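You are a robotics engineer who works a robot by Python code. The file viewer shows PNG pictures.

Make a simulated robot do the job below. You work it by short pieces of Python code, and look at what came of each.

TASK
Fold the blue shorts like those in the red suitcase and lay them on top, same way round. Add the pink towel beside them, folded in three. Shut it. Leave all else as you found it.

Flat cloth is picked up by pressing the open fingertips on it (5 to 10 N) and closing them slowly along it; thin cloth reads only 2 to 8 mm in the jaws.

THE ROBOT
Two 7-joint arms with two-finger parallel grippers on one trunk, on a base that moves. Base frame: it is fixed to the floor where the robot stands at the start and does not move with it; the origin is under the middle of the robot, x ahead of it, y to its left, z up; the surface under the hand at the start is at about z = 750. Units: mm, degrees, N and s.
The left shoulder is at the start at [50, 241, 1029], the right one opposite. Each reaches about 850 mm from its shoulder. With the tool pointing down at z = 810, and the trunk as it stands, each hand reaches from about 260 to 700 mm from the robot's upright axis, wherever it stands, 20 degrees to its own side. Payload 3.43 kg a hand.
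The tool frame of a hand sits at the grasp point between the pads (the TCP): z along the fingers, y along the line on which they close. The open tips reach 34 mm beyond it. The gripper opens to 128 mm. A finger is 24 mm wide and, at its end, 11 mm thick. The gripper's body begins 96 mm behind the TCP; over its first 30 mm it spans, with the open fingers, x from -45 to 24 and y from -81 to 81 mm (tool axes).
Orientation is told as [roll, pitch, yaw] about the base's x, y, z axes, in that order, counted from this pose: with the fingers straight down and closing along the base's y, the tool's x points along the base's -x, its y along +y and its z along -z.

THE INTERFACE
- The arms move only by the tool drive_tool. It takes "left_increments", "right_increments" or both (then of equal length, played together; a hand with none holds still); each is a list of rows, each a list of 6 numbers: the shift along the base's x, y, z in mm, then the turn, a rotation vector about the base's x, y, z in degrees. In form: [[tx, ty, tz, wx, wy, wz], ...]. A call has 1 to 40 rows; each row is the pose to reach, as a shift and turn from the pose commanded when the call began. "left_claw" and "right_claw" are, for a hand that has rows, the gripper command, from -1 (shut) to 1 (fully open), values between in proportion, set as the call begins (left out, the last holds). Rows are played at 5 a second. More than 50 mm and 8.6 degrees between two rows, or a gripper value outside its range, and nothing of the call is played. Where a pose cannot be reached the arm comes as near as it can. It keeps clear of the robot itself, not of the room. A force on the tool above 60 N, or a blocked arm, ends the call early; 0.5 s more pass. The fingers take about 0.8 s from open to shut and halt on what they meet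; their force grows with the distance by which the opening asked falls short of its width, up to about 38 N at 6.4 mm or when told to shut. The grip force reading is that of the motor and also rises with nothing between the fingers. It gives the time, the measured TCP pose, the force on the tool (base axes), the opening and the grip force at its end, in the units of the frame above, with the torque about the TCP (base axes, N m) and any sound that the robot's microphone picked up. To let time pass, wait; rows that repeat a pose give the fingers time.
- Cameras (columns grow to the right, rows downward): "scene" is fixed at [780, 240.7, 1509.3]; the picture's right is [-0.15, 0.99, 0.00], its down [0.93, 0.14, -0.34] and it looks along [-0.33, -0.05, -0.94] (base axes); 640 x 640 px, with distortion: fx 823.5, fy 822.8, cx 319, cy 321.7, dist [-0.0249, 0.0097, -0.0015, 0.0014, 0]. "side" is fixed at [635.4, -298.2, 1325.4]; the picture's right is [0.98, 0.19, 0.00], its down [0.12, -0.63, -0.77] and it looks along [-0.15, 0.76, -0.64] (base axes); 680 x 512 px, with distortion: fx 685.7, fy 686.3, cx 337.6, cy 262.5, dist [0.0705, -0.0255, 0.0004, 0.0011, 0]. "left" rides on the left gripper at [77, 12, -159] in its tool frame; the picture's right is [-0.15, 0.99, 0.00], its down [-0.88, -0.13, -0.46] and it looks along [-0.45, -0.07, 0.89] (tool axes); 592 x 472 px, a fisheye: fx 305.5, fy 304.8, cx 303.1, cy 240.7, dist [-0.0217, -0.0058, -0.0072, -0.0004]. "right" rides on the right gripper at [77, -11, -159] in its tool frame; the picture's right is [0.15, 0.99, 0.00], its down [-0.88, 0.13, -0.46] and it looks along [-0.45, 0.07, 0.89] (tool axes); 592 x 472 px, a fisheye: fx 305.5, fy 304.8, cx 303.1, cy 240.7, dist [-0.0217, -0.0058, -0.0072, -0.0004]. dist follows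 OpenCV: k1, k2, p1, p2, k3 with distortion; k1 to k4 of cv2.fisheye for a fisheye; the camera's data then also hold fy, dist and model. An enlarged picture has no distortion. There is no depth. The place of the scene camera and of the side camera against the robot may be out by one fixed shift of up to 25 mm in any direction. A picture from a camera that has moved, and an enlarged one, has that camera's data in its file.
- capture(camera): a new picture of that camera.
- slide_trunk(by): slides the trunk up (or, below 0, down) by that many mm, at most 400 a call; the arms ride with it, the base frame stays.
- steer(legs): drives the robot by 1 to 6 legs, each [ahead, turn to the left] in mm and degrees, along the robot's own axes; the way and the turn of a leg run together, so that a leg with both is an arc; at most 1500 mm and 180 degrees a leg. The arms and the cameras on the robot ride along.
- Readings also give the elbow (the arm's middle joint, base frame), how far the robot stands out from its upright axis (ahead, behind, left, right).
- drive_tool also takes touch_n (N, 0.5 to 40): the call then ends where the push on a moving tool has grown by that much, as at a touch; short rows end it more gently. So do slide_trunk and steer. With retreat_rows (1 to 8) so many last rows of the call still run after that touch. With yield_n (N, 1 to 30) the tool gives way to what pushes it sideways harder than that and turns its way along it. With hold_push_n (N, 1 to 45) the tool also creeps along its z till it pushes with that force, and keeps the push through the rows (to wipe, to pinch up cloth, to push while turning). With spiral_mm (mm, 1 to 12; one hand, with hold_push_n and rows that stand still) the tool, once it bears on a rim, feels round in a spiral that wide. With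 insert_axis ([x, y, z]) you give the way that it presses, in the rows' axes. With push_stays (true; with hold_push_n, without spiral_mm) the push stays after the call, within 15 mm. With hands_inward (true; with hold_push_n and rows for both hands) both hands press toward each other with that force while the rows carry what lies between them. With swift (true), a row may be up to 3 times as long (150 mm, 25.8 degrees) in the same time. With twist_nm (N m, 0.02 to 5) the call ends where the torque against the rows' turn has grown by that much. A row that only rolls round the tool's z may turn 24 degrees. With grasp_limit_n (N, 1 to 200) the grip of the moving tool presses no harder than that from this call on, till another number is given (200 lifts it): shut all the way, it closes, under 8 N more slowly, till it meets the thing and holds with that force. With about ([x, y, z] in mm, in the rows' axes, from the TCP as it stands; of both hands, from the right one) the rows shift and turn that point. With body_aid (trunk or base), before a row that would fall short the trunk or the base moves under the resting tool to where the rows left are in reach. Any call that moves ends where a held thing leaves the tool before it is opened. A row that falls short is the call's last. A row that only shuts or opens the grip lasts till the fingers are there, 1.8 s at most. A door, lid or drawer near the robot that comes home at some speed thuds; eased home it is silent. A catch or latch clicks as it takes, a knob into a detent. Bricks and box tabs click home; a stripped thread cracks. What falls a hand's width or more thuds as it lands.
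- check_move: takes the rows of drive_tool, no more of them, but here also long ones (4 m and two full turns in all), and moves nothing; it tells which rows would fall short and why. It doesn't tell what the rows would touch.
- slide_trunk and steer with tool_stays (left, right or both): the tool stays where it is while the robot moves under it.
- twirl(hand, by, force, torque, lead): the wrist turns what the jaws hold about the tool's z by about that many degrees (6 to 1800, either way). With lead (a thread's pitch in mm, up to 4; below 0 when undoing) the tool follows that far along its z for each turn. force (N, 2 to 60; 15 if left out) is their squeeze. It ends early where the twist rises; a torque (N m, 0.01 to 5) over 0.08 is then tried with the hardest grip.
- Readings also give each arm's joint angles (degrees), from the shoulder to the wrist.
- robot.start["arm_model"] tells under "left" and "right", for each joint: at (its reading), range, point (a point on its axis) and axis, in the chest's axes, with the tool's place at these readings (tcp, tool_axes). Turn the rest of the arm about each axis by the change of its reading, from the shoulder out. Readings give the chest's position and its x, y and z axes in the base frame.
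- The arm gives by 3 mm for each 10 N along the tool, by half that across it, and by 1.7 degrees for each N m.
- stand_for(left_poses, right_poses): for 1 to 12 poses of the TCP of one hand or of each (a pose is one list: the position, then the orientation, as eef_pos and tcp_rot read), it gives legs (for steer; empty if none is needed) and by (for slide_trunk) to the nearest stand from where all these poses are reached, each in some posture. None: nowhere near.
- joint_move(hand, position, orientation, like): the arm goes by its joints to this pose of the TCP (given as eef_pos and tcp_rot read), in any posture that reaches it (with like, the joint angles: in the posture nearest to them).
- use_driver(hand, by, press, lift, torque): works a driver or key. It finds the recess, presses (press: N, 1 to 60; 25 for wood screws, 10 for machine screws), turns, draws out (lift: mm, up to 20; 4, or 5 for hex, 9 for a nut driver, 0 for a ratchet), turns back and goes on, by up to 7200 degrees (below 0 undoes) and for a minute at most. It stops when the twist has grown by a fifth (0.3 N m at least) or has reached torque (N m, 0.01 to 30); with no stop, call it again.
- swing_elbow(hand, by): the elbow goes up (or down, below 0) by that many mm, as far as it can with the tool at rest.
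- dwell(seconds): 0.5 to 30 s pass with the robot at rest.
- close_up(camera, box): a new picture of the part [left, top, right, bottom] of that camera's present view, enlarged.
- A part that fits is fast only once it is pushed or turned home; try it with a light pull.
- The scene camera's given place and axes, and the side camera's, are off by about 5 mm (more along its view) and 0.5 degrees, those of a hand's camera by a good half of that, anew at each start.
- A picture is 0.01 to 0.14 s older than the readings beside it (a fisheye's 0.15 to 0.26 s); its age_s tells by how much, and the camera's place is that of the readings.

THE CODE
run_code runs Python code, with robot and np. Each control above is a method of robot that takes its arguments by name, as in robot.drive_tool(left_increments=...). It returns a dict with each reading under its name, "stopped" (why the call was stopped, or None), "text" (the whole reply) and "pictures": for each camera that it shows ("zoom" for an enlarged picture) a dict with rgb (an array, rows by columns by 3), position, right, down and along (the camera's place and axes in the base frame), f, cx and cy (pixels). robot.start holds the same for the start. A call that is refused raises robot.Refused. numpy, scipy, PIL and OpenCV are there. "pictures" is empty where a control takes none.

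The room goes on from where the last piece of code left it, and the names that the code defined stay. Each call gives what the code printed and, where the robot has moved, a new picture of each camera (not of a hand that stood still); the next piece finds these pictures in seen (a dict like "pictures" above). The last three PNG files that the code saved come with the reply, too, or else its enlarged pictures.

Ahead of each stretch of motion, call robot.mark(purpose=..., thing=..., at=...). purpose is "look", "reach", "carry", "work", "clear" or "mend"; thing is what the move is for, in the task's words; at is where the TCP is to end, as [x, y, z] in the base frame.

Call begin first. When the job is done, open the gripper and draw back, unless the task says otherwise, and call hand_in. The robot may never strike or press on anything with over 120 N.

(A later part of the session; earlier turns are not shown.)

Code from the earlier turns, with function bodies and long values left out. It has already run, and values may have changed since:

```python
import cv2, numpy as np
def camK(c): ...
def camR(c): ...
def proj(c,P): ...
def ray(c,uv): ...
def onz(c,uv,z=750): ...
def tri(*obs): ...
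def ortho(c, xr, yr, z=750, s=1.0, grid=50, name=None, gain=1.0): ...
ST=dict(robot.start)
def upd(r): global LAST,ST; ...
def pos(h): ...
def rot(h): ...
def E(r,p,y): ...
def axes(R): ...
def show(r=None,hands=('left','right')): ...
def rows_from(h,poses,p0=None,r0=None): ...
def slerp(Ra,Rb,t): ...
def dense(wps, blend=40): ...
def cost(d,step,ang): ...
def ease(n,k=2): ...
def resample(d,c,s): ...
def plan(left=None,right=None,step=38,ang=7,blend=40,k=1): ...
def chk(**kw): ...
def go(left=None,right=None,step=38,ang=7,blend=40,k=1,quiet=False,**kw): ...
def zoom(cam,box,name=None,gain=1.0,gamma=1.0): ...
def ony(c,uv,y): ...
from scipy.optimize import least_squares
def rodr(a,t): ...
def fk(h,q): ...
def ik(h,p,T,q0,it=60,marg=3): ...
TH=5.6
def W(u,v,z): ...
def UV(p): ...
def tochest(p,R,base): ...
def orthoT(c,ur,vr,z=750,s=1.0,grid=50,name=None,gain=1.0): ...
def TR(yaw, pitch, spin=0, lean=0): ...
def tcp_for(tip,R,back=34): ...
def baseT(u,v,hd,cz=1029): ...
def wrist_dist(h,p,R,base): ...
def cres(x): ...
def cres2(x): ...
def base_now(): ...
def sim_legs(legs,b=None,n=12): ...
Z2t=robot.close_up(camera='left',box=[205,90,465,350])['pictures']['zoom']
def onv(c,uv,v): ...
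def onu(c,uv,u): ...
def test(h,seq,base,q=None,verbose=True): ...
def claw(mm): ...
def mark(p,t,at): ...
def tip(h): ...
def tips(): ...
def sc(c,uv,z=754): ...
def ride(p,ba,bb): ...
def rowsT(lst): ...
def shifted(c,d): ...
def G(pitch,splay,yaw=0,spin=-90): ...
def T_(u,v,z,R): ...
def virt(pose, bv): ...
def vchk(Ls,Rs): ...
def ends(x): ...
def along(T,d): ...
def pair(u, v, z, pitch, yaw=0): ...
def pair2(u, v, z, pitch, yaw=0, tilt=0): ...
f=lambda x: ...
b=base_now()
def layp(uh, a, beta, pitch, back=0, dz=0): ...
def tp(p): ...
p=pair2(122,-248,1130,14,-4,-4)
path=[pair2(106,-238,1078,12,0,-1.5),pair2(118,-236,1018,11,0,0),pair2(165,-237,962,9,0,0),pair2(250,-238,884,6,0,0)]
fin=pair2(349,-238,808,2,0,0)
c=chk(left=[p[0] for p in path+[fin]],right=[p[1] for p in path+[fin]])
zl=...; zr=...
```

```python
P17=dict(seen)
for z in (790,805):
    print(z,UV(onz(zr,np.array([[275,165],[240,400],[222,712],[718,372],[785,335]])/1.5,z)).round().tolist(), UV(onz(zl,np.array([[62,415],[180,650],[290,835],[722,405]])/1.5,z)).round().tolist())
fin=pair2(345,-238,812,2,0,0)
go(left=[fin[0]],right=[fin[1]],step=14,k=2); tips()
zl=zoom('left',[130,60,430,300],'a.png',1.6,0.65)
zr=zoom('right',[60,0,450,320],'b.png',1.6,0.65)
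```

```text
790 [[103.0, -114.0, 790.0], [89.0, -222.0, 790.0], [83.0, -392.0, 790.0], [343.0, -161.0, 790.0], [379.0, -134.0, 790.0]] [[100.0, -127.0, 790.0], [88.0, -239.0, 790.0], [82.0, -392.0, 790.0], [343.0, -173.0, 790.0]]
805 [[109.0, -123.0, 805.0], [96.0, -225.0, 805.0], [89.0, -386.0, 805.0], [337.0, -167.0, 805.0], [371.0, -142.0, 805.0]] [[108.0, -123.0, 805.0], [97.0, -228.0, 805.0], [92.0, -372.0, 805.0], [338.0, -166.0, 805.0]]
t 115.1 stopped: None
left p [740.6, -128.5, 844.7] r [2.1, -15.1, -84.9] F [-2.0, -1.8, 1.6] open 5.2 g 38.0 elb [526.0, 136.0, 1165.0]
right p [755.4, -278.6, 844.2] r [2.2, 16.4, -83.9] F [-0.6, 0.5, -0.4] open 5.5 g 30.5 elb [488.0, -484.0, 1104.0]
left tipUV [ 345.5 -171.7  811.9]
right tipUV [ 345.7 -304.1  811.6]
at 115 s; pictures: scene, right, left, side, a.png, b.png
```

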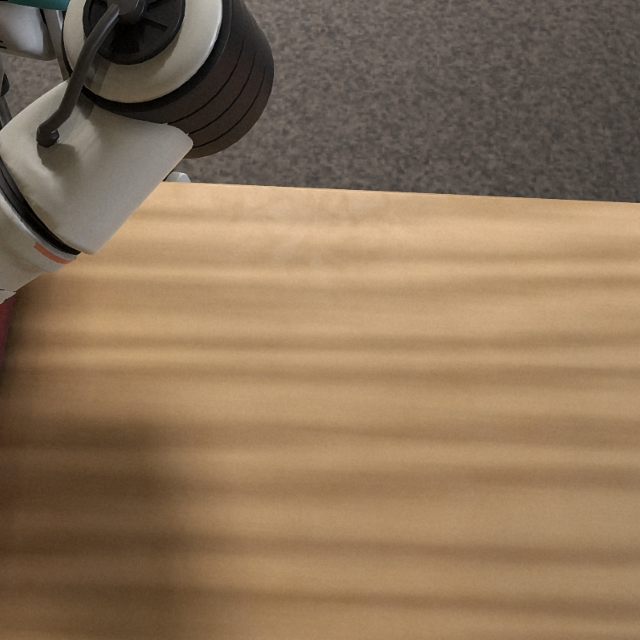

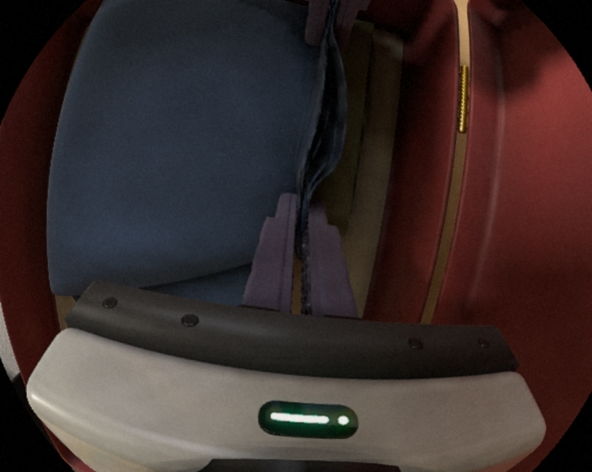

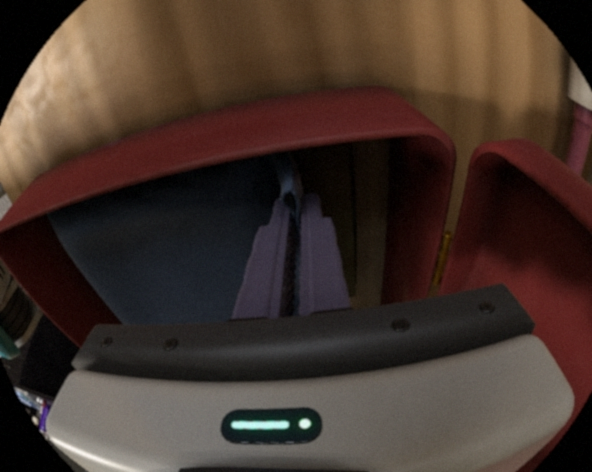

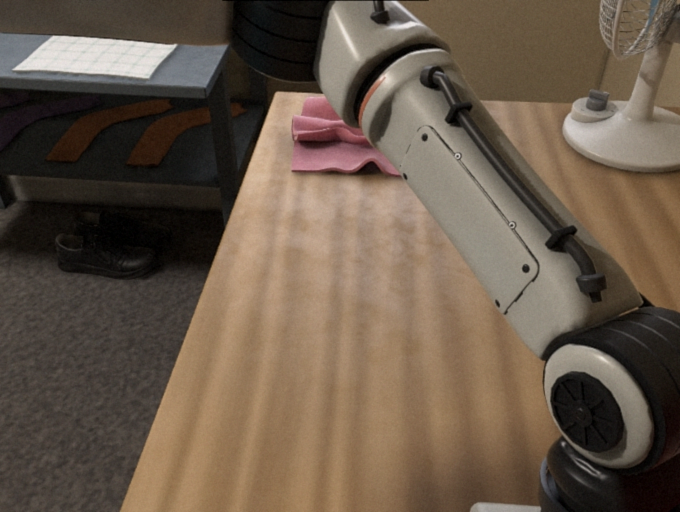

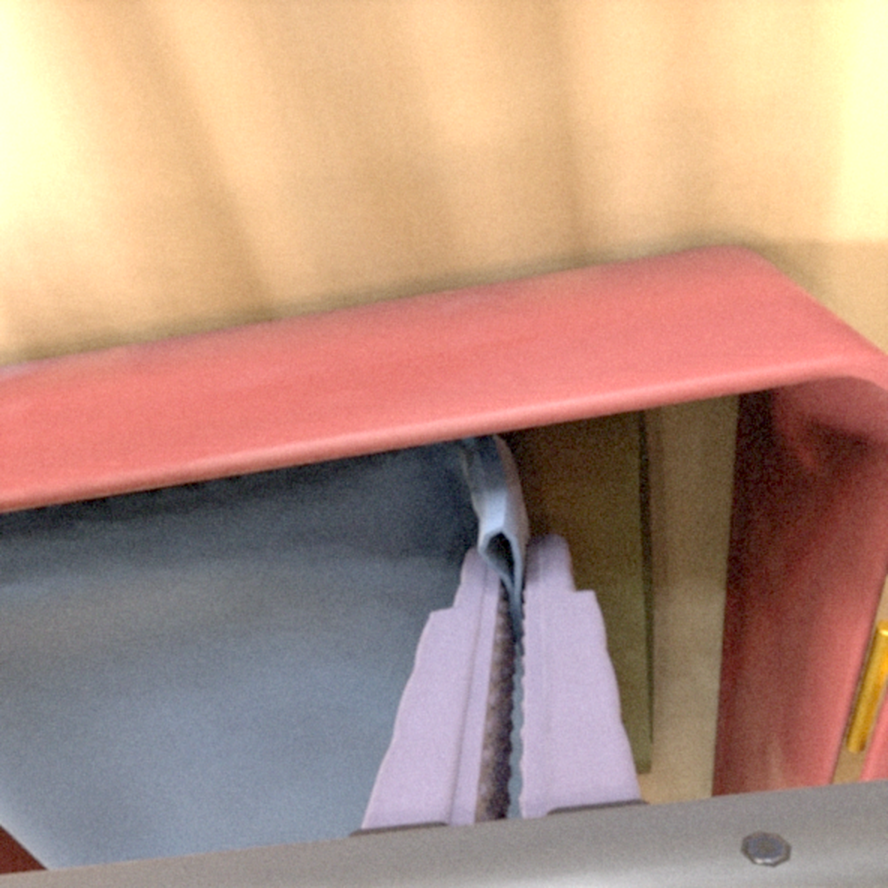

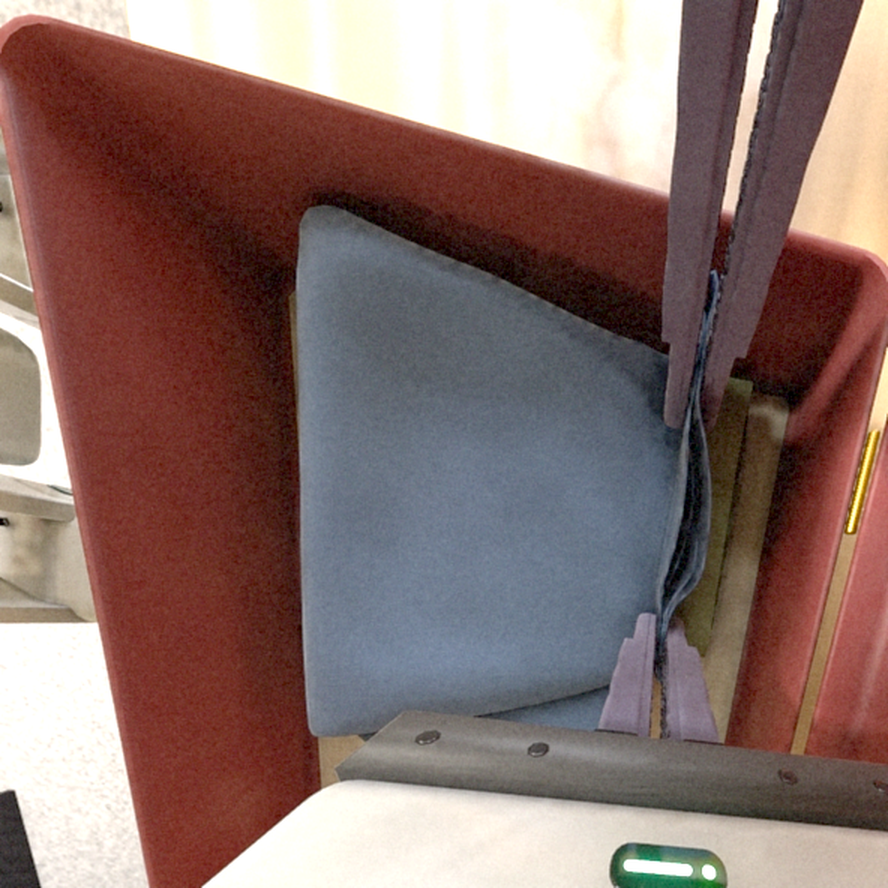

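```python
P18=dict(seen)
for z in (790,800,810,820):
    print(z,UV(onz(zr,np.array([[302,220],[298,450],[310,730]])/1.5,z)).round().tolist(), UV(onz(P18['left'],[[50,217],[85,275],[122,322]],z)).round().tolist())
```

```text
790 [[120.0, -106.0, 790.0], [110.0, -223.0, 790.0], [105.0, -408.0, 790.0]] [[112.0, -137.0, 790.0], [105.0, -216.0, 790.0], [100.0, -304.0, 790.0]]
800 [[129.0, -114.0, 800.0], [119.0, -225.0, 800.0], [115.0, -402.0, 800.0]] [[125.0, -132.0, 800.0], [118.0, -207.0, 800.0], [114.0, -290.0, 800.0]]
810 [[138.0, -121.0, 810.0], [129.0, -228.0, 810.0], [124.0, -397.0, 810.0]] [[138.0, -128.0, 810.0], [131.0, -198.0, 810.0], [127.0, -277.0, 810.0]]
820 [[147.0, -129.0, 820.0], [138.0, -231.0, 820.0], [134.0, -391.0, 820.0]] [[150.0, -123.0, 820.0], [144.0, -189.0, 820.0], [140.0, -263.0, 820.0]]
at 115 s; pictures: none, as the robot has not moved
```

```python
mark('clear','blue shorts in the suitcase',pos('left')+[0,0,30])
rw=rowsT([[0,0,0],[1,0,1],[4,-2,4],[8,-5,9],[11,-8,16],[12,-10,24]])
r=upd(robot.drive_tool(left_increments=rw,right_increments=rw,left_claw=claw(60),right_claw=claw(60))); show(); tips()
zl=zoom('left',[200,100,400,300],'a.png',1.8,0.65)
zr=zoom('right',[160,0,450,320],'b.png',1.8,0.65)
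```

```text
t 117.5 stopped: None
left p [753.4, -137.3, 868.6] r [2.2, -15.1, -85.0] F [-1.2, -1.0, 1.2] open 59.7 g 0.1 elb [531.0, 125.0, 1177.0]
right p [768.2, -287.4, 868.1] r [2.3, 16.4, -83.9] F [-0.9, -0.6, -1.4] open 59.7 g 0.1 elb [494.0, -480.0, 1118.0]
left tipUV [ 357.4 -181.8  835.8]
right tipUV [ 357.6 -314.1  835.5]
at 118 s; pictures: scene, right, left, side, a.png, b.png
```

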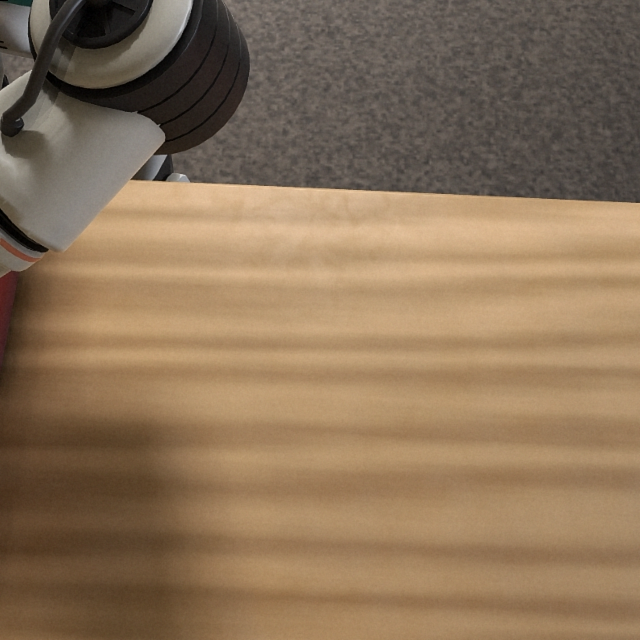

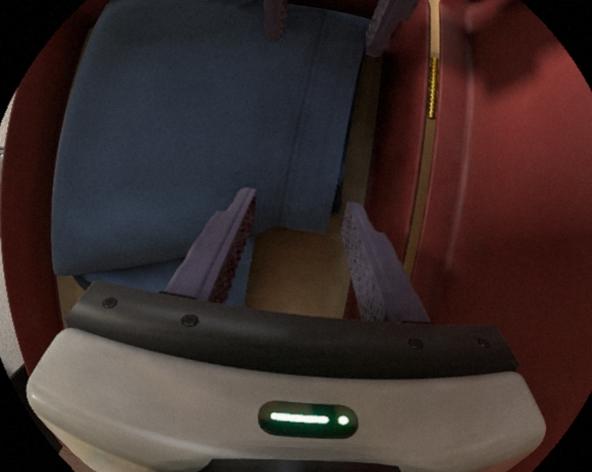

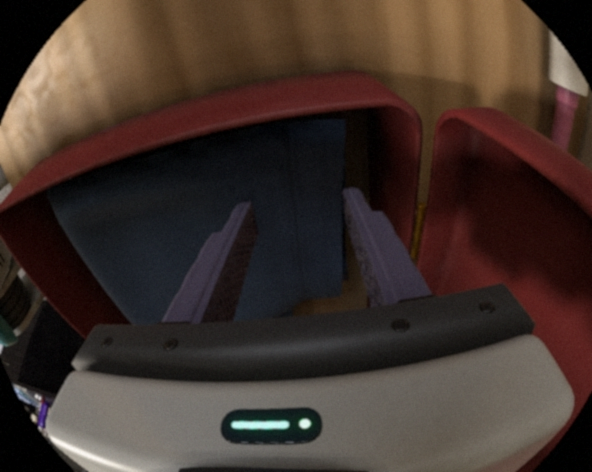

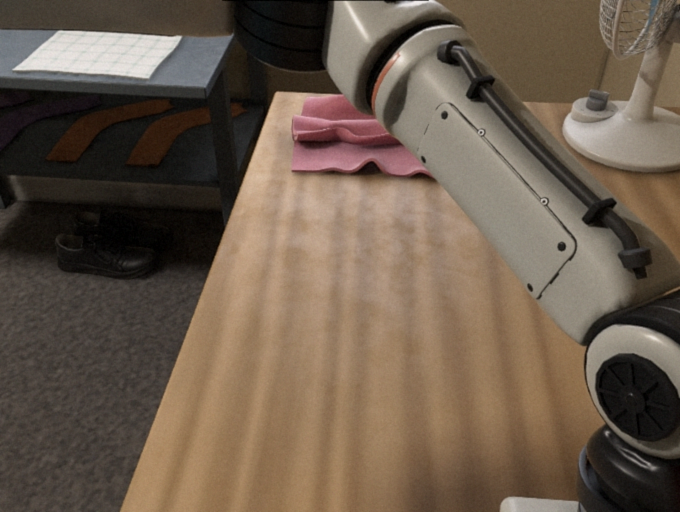

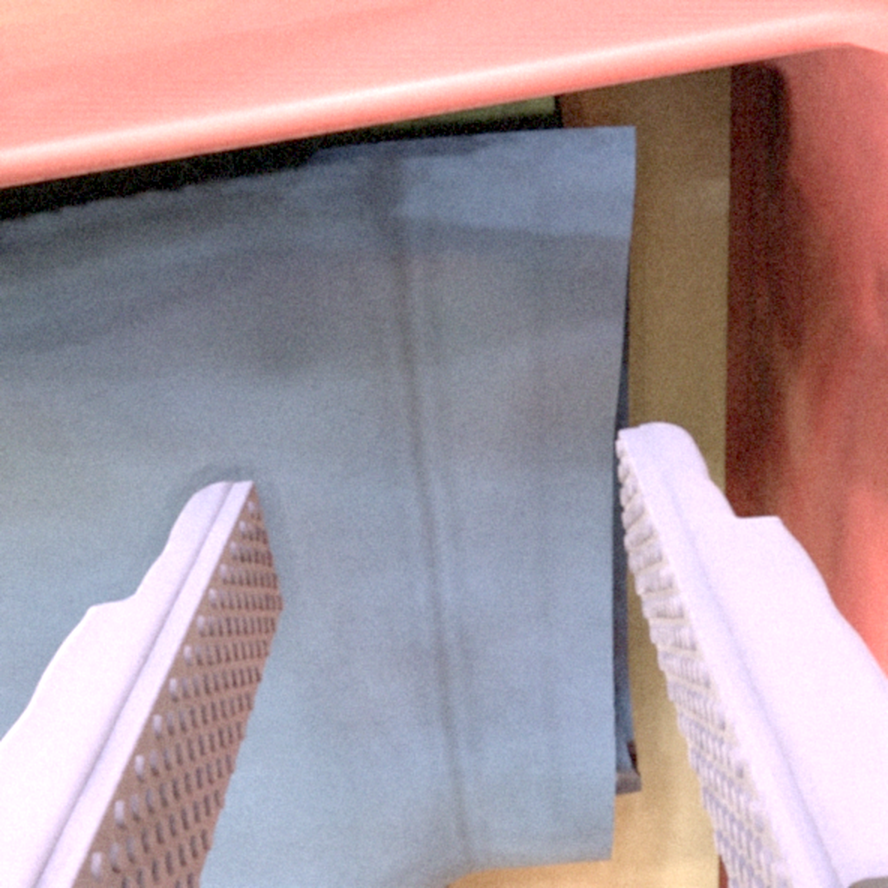

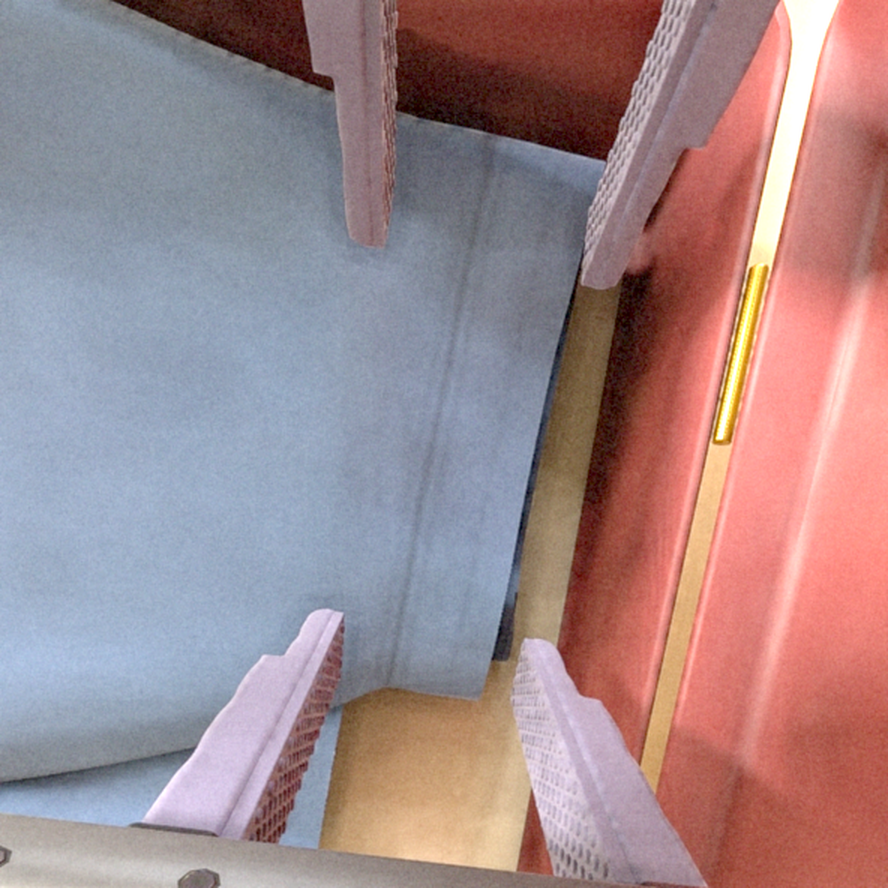

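```python
L=[T_(335,-175,930,G(4,-14)),T_(215,-60,1060,G(8,-8,-10))]; Rr=[T_(335,-316,930,G(4,14)),T_(215,-345,1060,G(8,8,-10))]
c=chk(left=L,right=Rr,blend=60)
if 'every row' in c['text']:
    mark('clear','blue shorts in the suitcase',L[-1][0])
    go(left=L,right=Rr,blend=60); tips()
    P19=dict(seen)
    zr=zoom('right',[180,20,450,320],'a.png',1.6,0.65)
```

```text
every row is in reach
t 120.1 stopped: None
left p [597.7, -33.1, 1093.1] r [8.0, -8.3, -95.4] F [-0.7, -0.4, 0.3] open 59.7 g 0.1 elb [422.0, 262.0, 1278.0]
right p [624.9, -327.6, 1093.5] r [8.2, 8.0, -92.9] F [0.3, -0.2, 0.3] open 59.7 g 0.1 elb [467.0, -611.0, 1217.0]
left tipUV [ 215.2  -59.7 1059.8]
right tipUV [ 215.3 -345.8 1060.2]
at 120 s; pictures: scene, right, left, side, a.png
```

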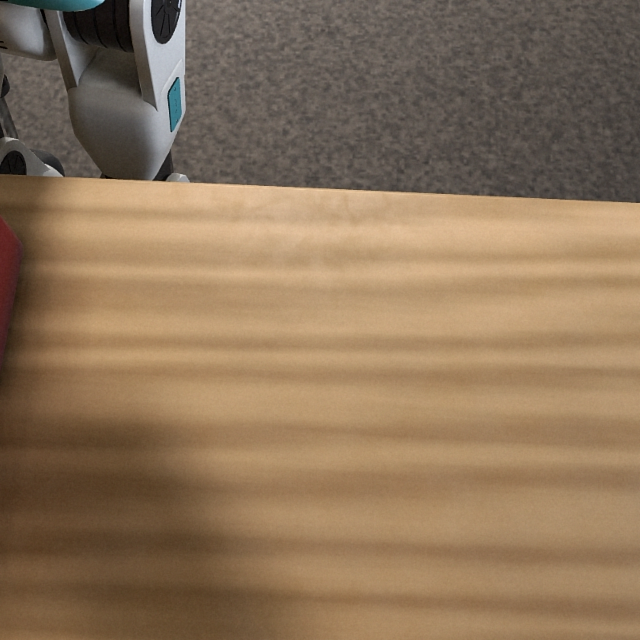

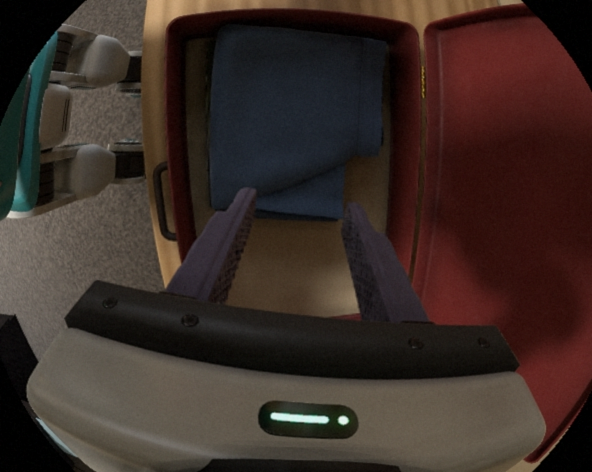

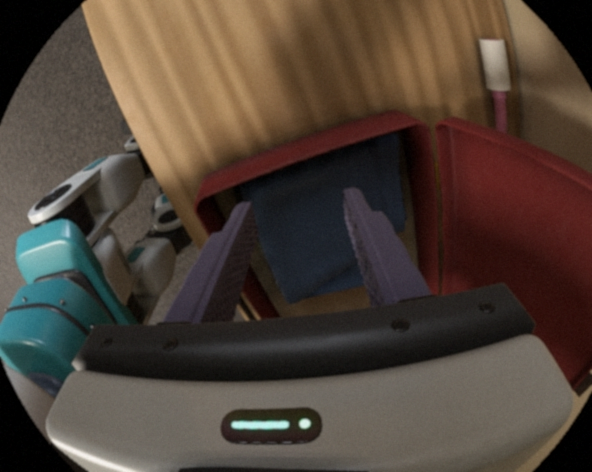

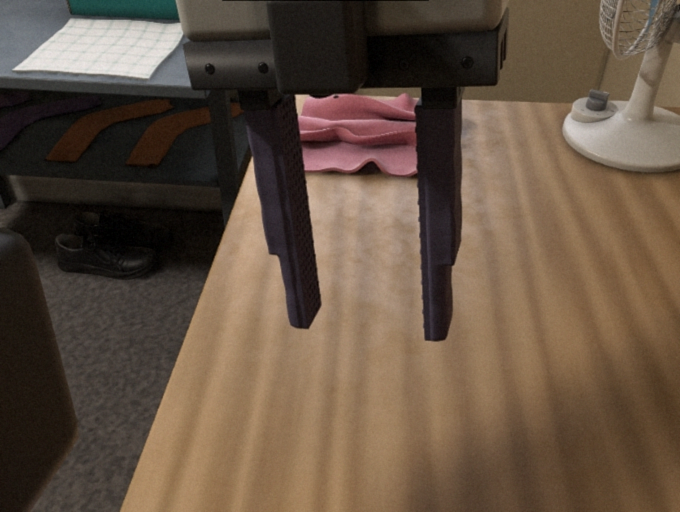

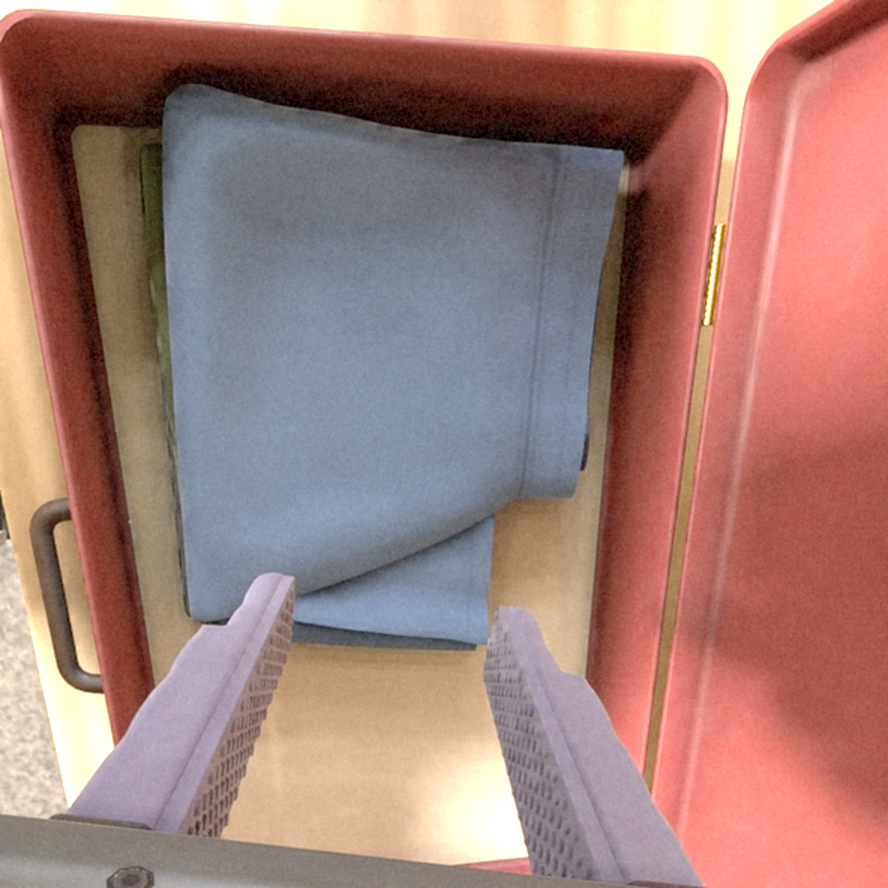

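```python
orthoT(zr,(50,460),(-700,-80),z=775,s=1.5,name='b.png',gain=2.5,grid=20)
print('floor',UV(onz(zr,np.array([[75,128],[150,680],[630,170],[585,670],[500,862]])/1.5,756)).round().tolist())
print('leg edge',UV(onz(zr,np.array([[300,643],[475,650]])/1.5,772)).round().tolist())
print('rim',UV(onz(P19['right'],[[168,25],[178,250],[420,30],[412,280]],857)).round().tolist())
b=base_now(); tgt=baseT(-222,345,0)
f=lambda x:[[-30,x[0]],[x[1],0],[55,tgt[2]-b[2]-x[0]]]
s=least_squares(lambda x:sim_legs(f(x))[-1][:2]-tgt[:2],[100,500]); legs=[[float(a),float(c_)] for a,c_ in f(s.x)]; print(legs)
def cpt(p,t): return UV(np.array([t[0],t[1],0])+E(0,0,t[2]).apply([p[0],p[1],0]))[:2].round()
for t in sim_legs(legs)[2::3]:
    print(round(t[2]-TH),cpt([0,0],t),'L',UV(ride(tip('left'),b,(*t,0)))[:2].round(),'R',UV(ride(tip('right'),b,(*t,0)))[:2].round(),'elbR',UV(ride(np.array(ST['right_elbow']),b,(*t,0)))[:2].round(),'rearR',cpt([-280,-170],t))
```

```text
floor [[79.0, -116.0, 756.0], [72.0, -455.0, 756.0], [424.0, -126.0, 756.0], [421.0, -473.0, 756.0], [353.0, -654.0, 756.0]]
leg edge [[186.0, -429.0, 772.0], [321.0, -444.0, 772.0]]
rim [[245.0, -190.0, 857.0], [279.0, -344.0, 857.0], [420.0, -166.0, 857.0], [437.0, -347.0, 857.0]]
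[[-30.0, 101.13522952979199], [518.7328658981938, 0.0], [55.0, -90.34858163920848]]
14 [-241. -192.] L [108. 119.] R [ 231. -140.] elbR [ 174. -466.] rearR [-470. -427.]
40 [-248. -196.] L [-65. 235.] R [156.  53.] elbR [ 244. -266.] rearR [-354. -505.]
65 [-252. -202.] L [-271.  266.] R [  7. 196.] elbR [223. -55.] rearR [-216. -527.]
90 [-254. -209.] L [-470.  206.] R [-190.  261.] elbR [113. 127.] rearR [ -82. -488.]
90 [-255.  -79.] L [-471.  336.] R [-190.  391.] elbR [112. 256.] rearR [ -83. -358.]
90 [-255.   51.] L [-472.  465.] R [-191.  521.] elbR [111. 386.] rearR [ -84. -228.]
90 [-256.  180.] L [-473.  595.] R [-192.  650.] elbR [110. 516.] rearR [-84. -99.]
90 [-257.  310.] L [-473.  725.] R [-193.  780.] elbR [110. 645.] rearR [-85.  31.]
68 [-254.  323.] L [-295.  789.] R [-14. 733.] elbR [213. 492.] rearR [-203.   -0.]
45 [-247.  335.] L [-105.  781.] R [132. 621.] elbR [250. 311.] rearR [-324.   16.]
23 [-235.  342.] L [ 67. 700.] R [224. 461.] elbR [214. 130.] rearR [-429.   78.]
0 [-222.  345.] L [194. 559.] R [248. 278.] elbR [111. -23.] rearR [-502.  175.]
at 120 s; pictures: b.png
```

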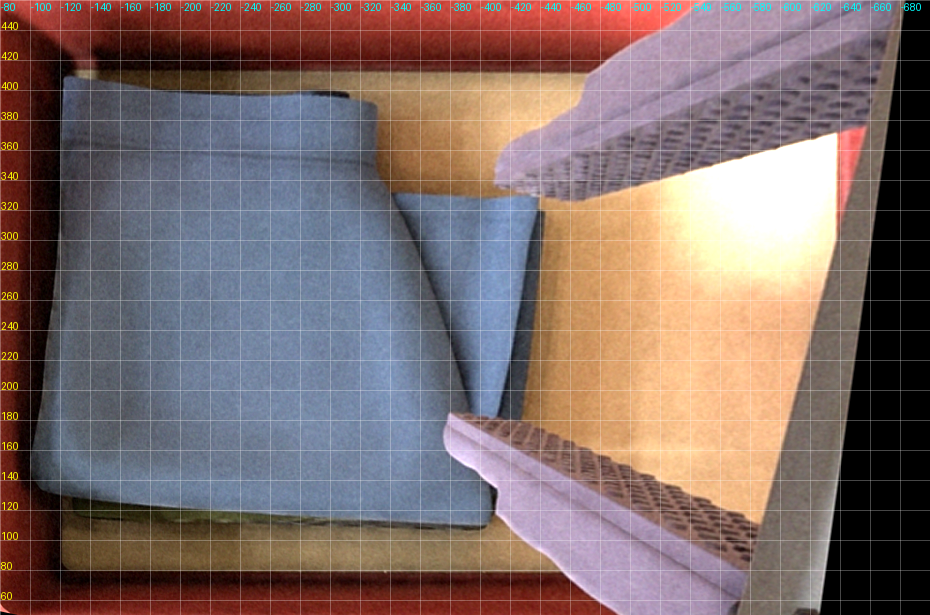

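```python
mark('reach','pink towel',W(180,792,790))
r=upd(robot.steer(legs=legs)); show(); tips(); b=base_now(); print(UV([b[0],b[1],0]),b[2]-TH)
```

```text
t 131.2 stopped: None
left p [520.5, 570.2, 1092.9] r [8.1, -8.1, -85.6] F [-0.7, -1.7, 1.7] open 59.7 g 0.1 elb [298.0, 831.0, 1278.0]
right p [597.7, 285.0, 1093.1] r [8.1, 8.0, -83.5] F [-0.3, -1.0, -0.5] open 59.7 g 0.1 elb [491.0, -21.0, 1217.0]
left tipUV [ 198.2  549.1 1059.6]
right tipUV [ 247.2  267.4 1059.8]
[-221.4  341.8    0. ] -0.9253334889076124
at 131 s; pictures: scene, right, left, side
```

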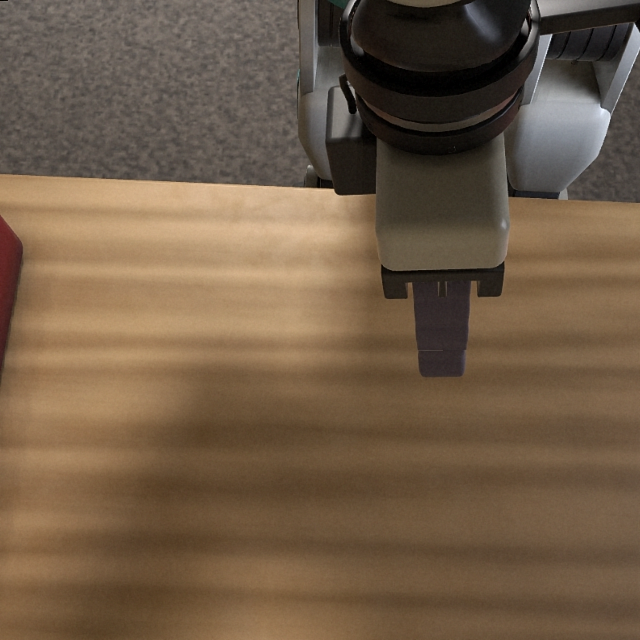

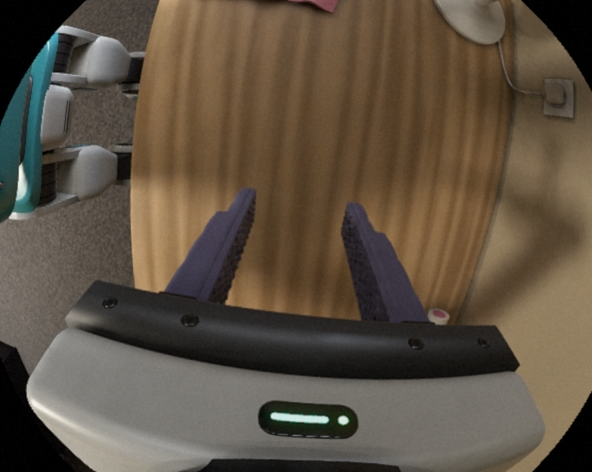

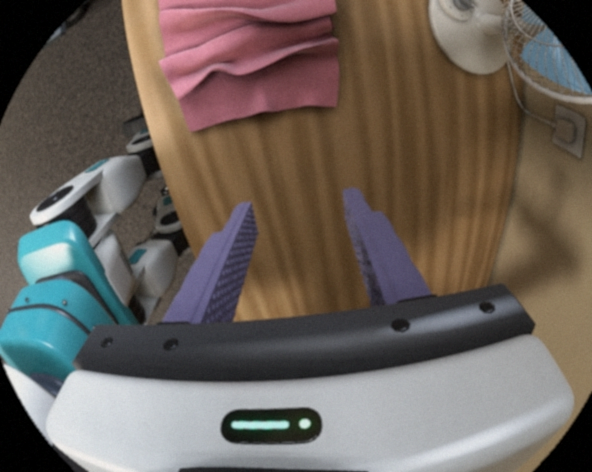

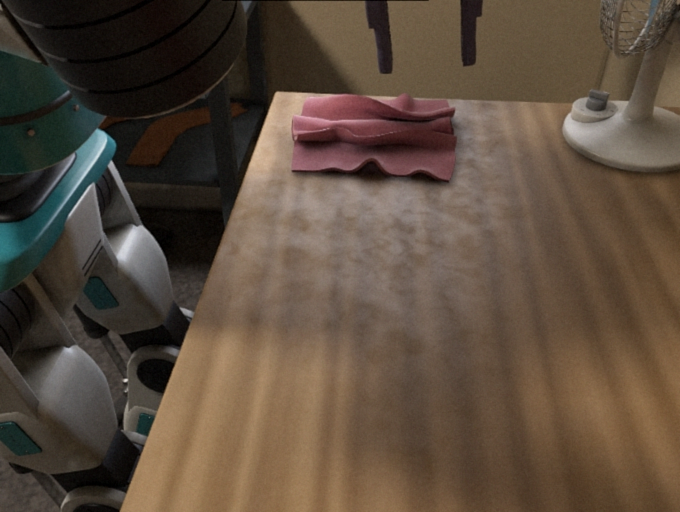

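```python
P20=dict(seen)
zl=zoom('left',[150,0,350,140],'a.png',1.3,0.85)
orthoT(zl,(20,340),(520,860),z=755,s=2.5,name='b.png',gain=1.3,grid=20)
orthoT(Z2t,(20,340),(520,860),z=755,s=2.5,name='c.png',gain=1.1,grid=20)
```

```text
at 131 s; pictures: a.png, b.png, c.png
```

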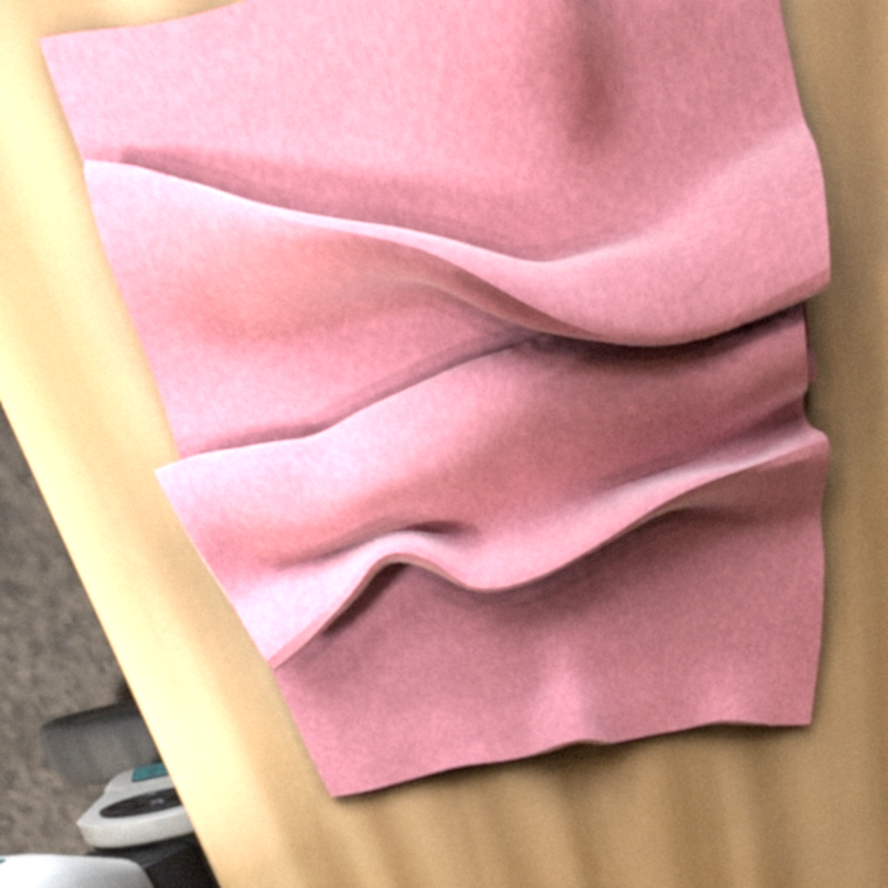

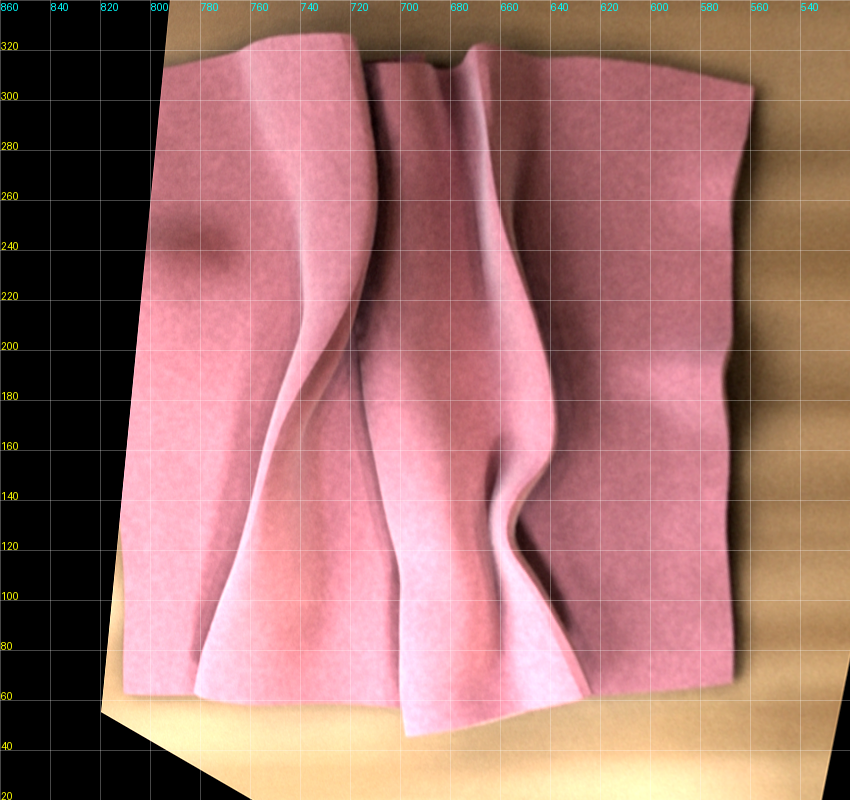

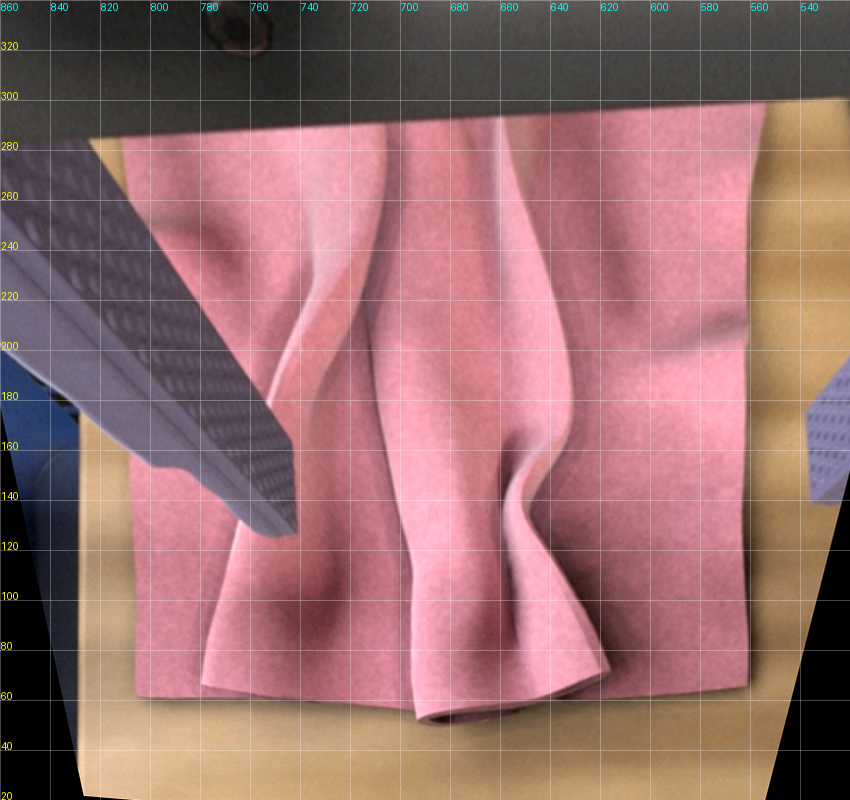

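```python
r=upd(robot.slide_trunk(by=-125)); b=base_now()
GL=G(0,-5); GR=G(0,18)
L=[T_(190,770,880,GL),T_(187,794,790,GL)]; Rr=[T_(195,520,870,GR),T_(187,584,790,GR)]
test('left',L,b); test('right',Rr,b)
c=chk(left=L,right=Rr,blend=50)
if 'every row' in c['text']:
    mark('reach','ends of the pink towel',L[-1][0])
    go(left=L,right=Rr,blend=50,left_claw=1,right_claw=1)
    go(left=[T_(187,794,751,GL)],right=[T_(187,584,753.5,GR)],step=5,touch_n=6); tips()
```

```text
left [190. 773. 914.] err 0.0 [ 112.   80. -102.  100.  100.  -97.  -68.] elbow [ -93.  883. 1102.] wristC [404. 458.  70.]
left [187. 797. 824.] err 0.3 [ 103.   83. -108.   99.   96.  -83.  -73.] elbow [-105.  886. 1086.] wristC [400. 482. -20.]
right [195. 509. 902.] err 0.1 [ 85.  -7. -75.  77. -96.  86.  -9.] elbow [ 131.  151. 1059.] wristC [415. 102.  48.]
right [187. 573. 822.] err 0.0 [  79.  -18.  -82.   63. -101.   77.  -11.] elbow [ 110.  211. 1025.] wristC [406. 165. -32.]
every row is in reach
t 136.4 stopped: None
left p [490.3, 811.7, 823.2] r [-0.2, -5.0, -84.3] F [-0.2, -1.7, -3.1] open 127.9 g 0.2 elb [193.0, 872.0, 1087.0]
right p [512.2, 589.1, 821.9] r [0.0, 18.1, -84.4] F [-0.2, -0.5, 0.3] open 127.9 g 0.0 elb [475.0, 219.0, 1046.0]
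t 137.4 stopped: None
left p [490.5, 811.4, 811.3] r [-0.3, -5.0, -84.3] F [0.5, 1.3, 3.4] open 127.9 g 0.0 elb [194.0, 872.0, 1085.0]
right p [511.6, 589.1, 814.2] r [0.0, 18.1, -84.4] F [-0.3, 0.4, 0.8] open 127.9 g 0.0 elb [476.0, 219.0, 1052.0]
left tipUV [187.  794.  777.4]
right tipUV [186.5 584.2 781.9]
at 137 s; pictures: scene, right, left, side
```

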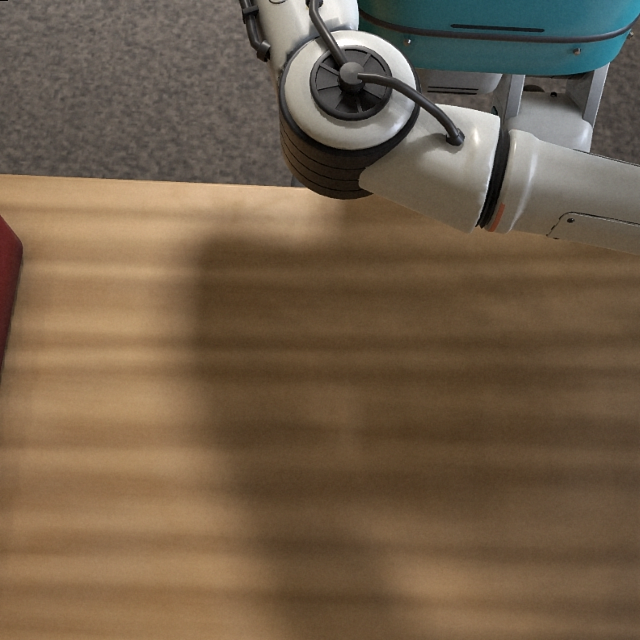

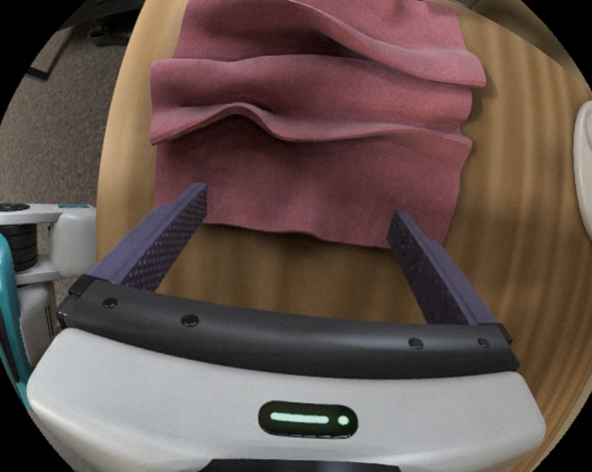

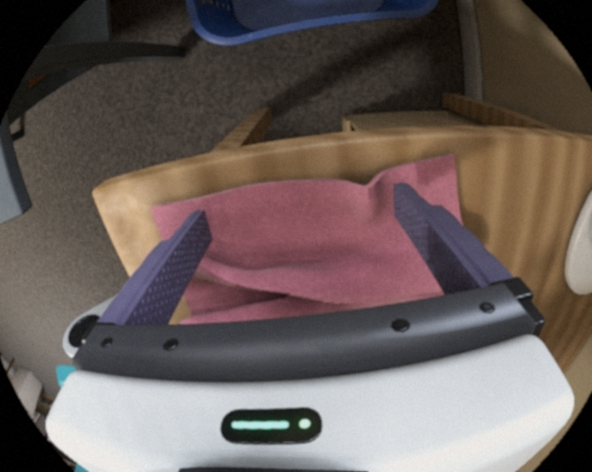

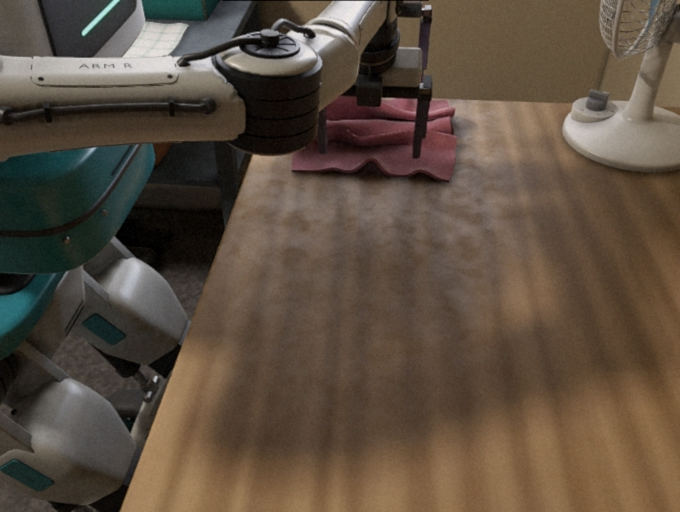

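```python
print(LAST['text'][:300]); print([k for k in LAST if k not in robot.start])
go(left=[T_(187,794,752,GL)],right=[T_(187,584,754.5,GR)],step=5,touch_n=6); tips(); print(LAST['text'][-300:])
```

```text
time_s: 137.4
left_eef_pos: [490.5, 811.4, 811.3]
left_tcp_rot: [-0.3, -5.0, -84.3]
left_ft_force: [0.5, 1.3, 3.4]
left_torque: [-0.21, 0.13, 0.23]
left_opening: 127.9
left_finger_force: 0.0
left_joint angles: [100.6, 82.3, -107.9, 98.7, 95.3, -81.4, -73.6]
left_elbow: [194.0, 872.0, 1085.0]
right_e
['right hand out of reach, approached as far as the arm can', "left joints allow a turn about the tool's z of", "right joints allow a turn about the tool's z of"]
t 138.3 stopped: None
left p [490.2, 811.3, 804.6] r [0.2, -5.0, -84.3] F [0.5, -0.3, -0.9] open 127.9 g 0.1 elb [193.0, 872.0, 1084.0]
right p [511.8, 589.0, 813.5] r [0.0, 18.1, -84.4] F [0.0, -0.8, -0.7] open 127.9 g 0.1 elb [476.0, 219.0, 1052.0]
left tipUV [187.  793.9 770.7]
right tipUV [186.7 584.1 781.2]
allow a turn about the tool's z of: [0.0, -160.0]
trunk travel left (down, up): [-251.0, 150.0]
robot x, y, heading: [131.6, 319.1, 4.5]
stands out: [480.0, 280.0, 600.0, 300.0]
chest position: [128.6, 318.5, 1080.2]
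chest axes: [[0.9967, 0.0813, 0.0001], [-0.0813, 0.9967, 0.0], [-0.0001, 0.0, 1.0]]
at 138 s; pictures: scene, left, side
```

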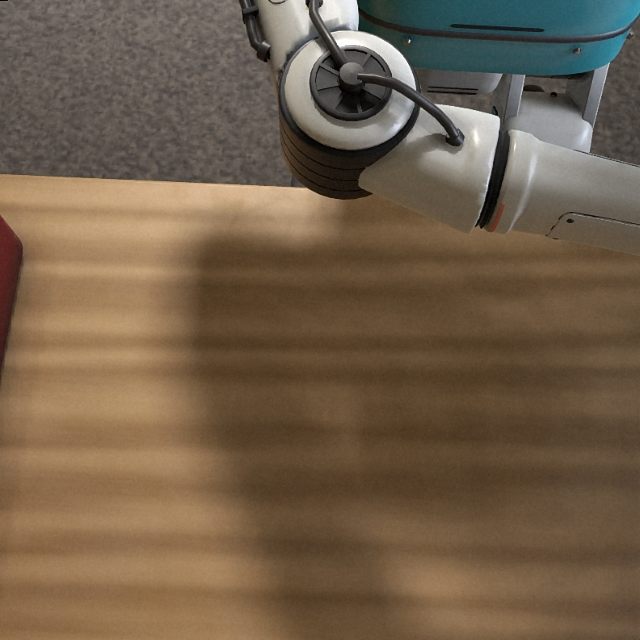

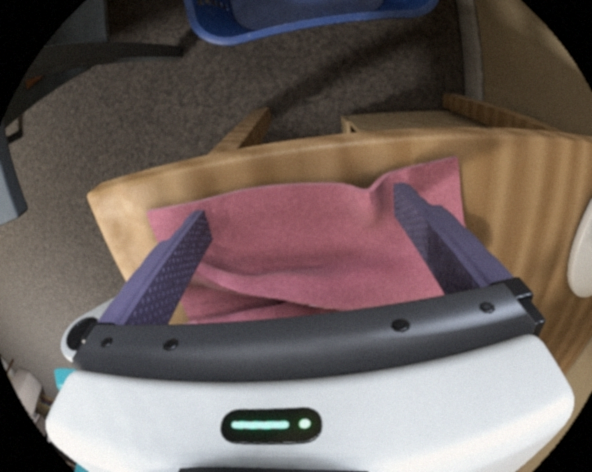

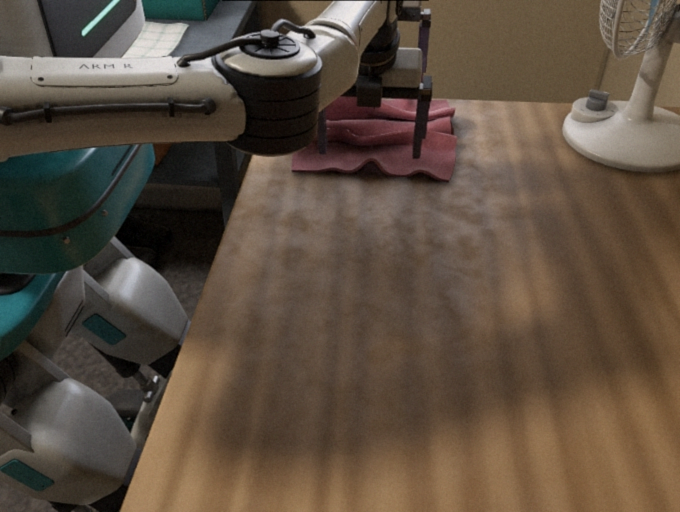

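```python
print(LAST['text']); 
chk(right=[T_(187,584,754.5,GR)])
for sp in (22,26,30):
    print(sp, vchk([T_(187,794,752,GL)],[T_(187,582,756,G(0,sp))]))
```

```text
time_s: 138.3
left_eef_pos: [490.2, 811.3, 804.6]
left_tcp_rot: [0.2, -5.0, -84.3]
left_ft_force: [0.5, -0.3, -0.9]
left_torque: [0.08, 0.1, -0.21]
left_opening: 127.9
left_finger_force: 0.1
left_joint angles: [99.8, 82.6, -108.1, 99.1, 94.7, -79.8, -73.5]
left_elbow: [193.0, 872.0, 1084.0]
right_eef_pos: [511.8, 589.0, 813.5]
right_tcp_rot: [0.0, 18.1, -84.4]
right_ft_force: [0.0, -0.8, -0.7]
right_torque: [0.37, 0.12, -0.05]
right_opening: 127.9
right_finger_force: 0.1
right_joint angles: [84.5, -17.8, -91.7, 62.8, -91.3, 69.9, -10.8]
right_elbow: [476.0, 219.0, 1052.0]
right hand out of reach, approached as far as the arm can: row 2 (row 2: the arm would meet the robot's body; short by 7.0 mm and 0.0 degrees)
left joints allow a turn about the tool's z of: [90.0, -240.0]
right joints allow a turn about the tool's z of: [0.0, -160.0]
trunk travel left (down, up): [-251.0, 150.0]
robot x, y, heading: [131.6, 319.1, 4.5]
stands out: [480.0, 280.0, 600.0, 300.0]
chest position: [128.6, 318.5, 1080.2]
chest axes: [[0.9967, 0.0813, 0.0001], [-0.0813, 0.9967, 0.0], [-0.0001, 0.0, 1.0]]
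right hand would fall short: row 1, 2 (row 1: the arm would meet the robot's body; short by 13.0 mm and 0.0 degrees; the last pose is in reach with the trunk moved by -50.0 mm; with body_aid the robot looks for a place from which the rows are in reach)
22 every row is in reach
26 every row is in reach
30 every row is in reach
at 138 s; pictures: scene, side
```

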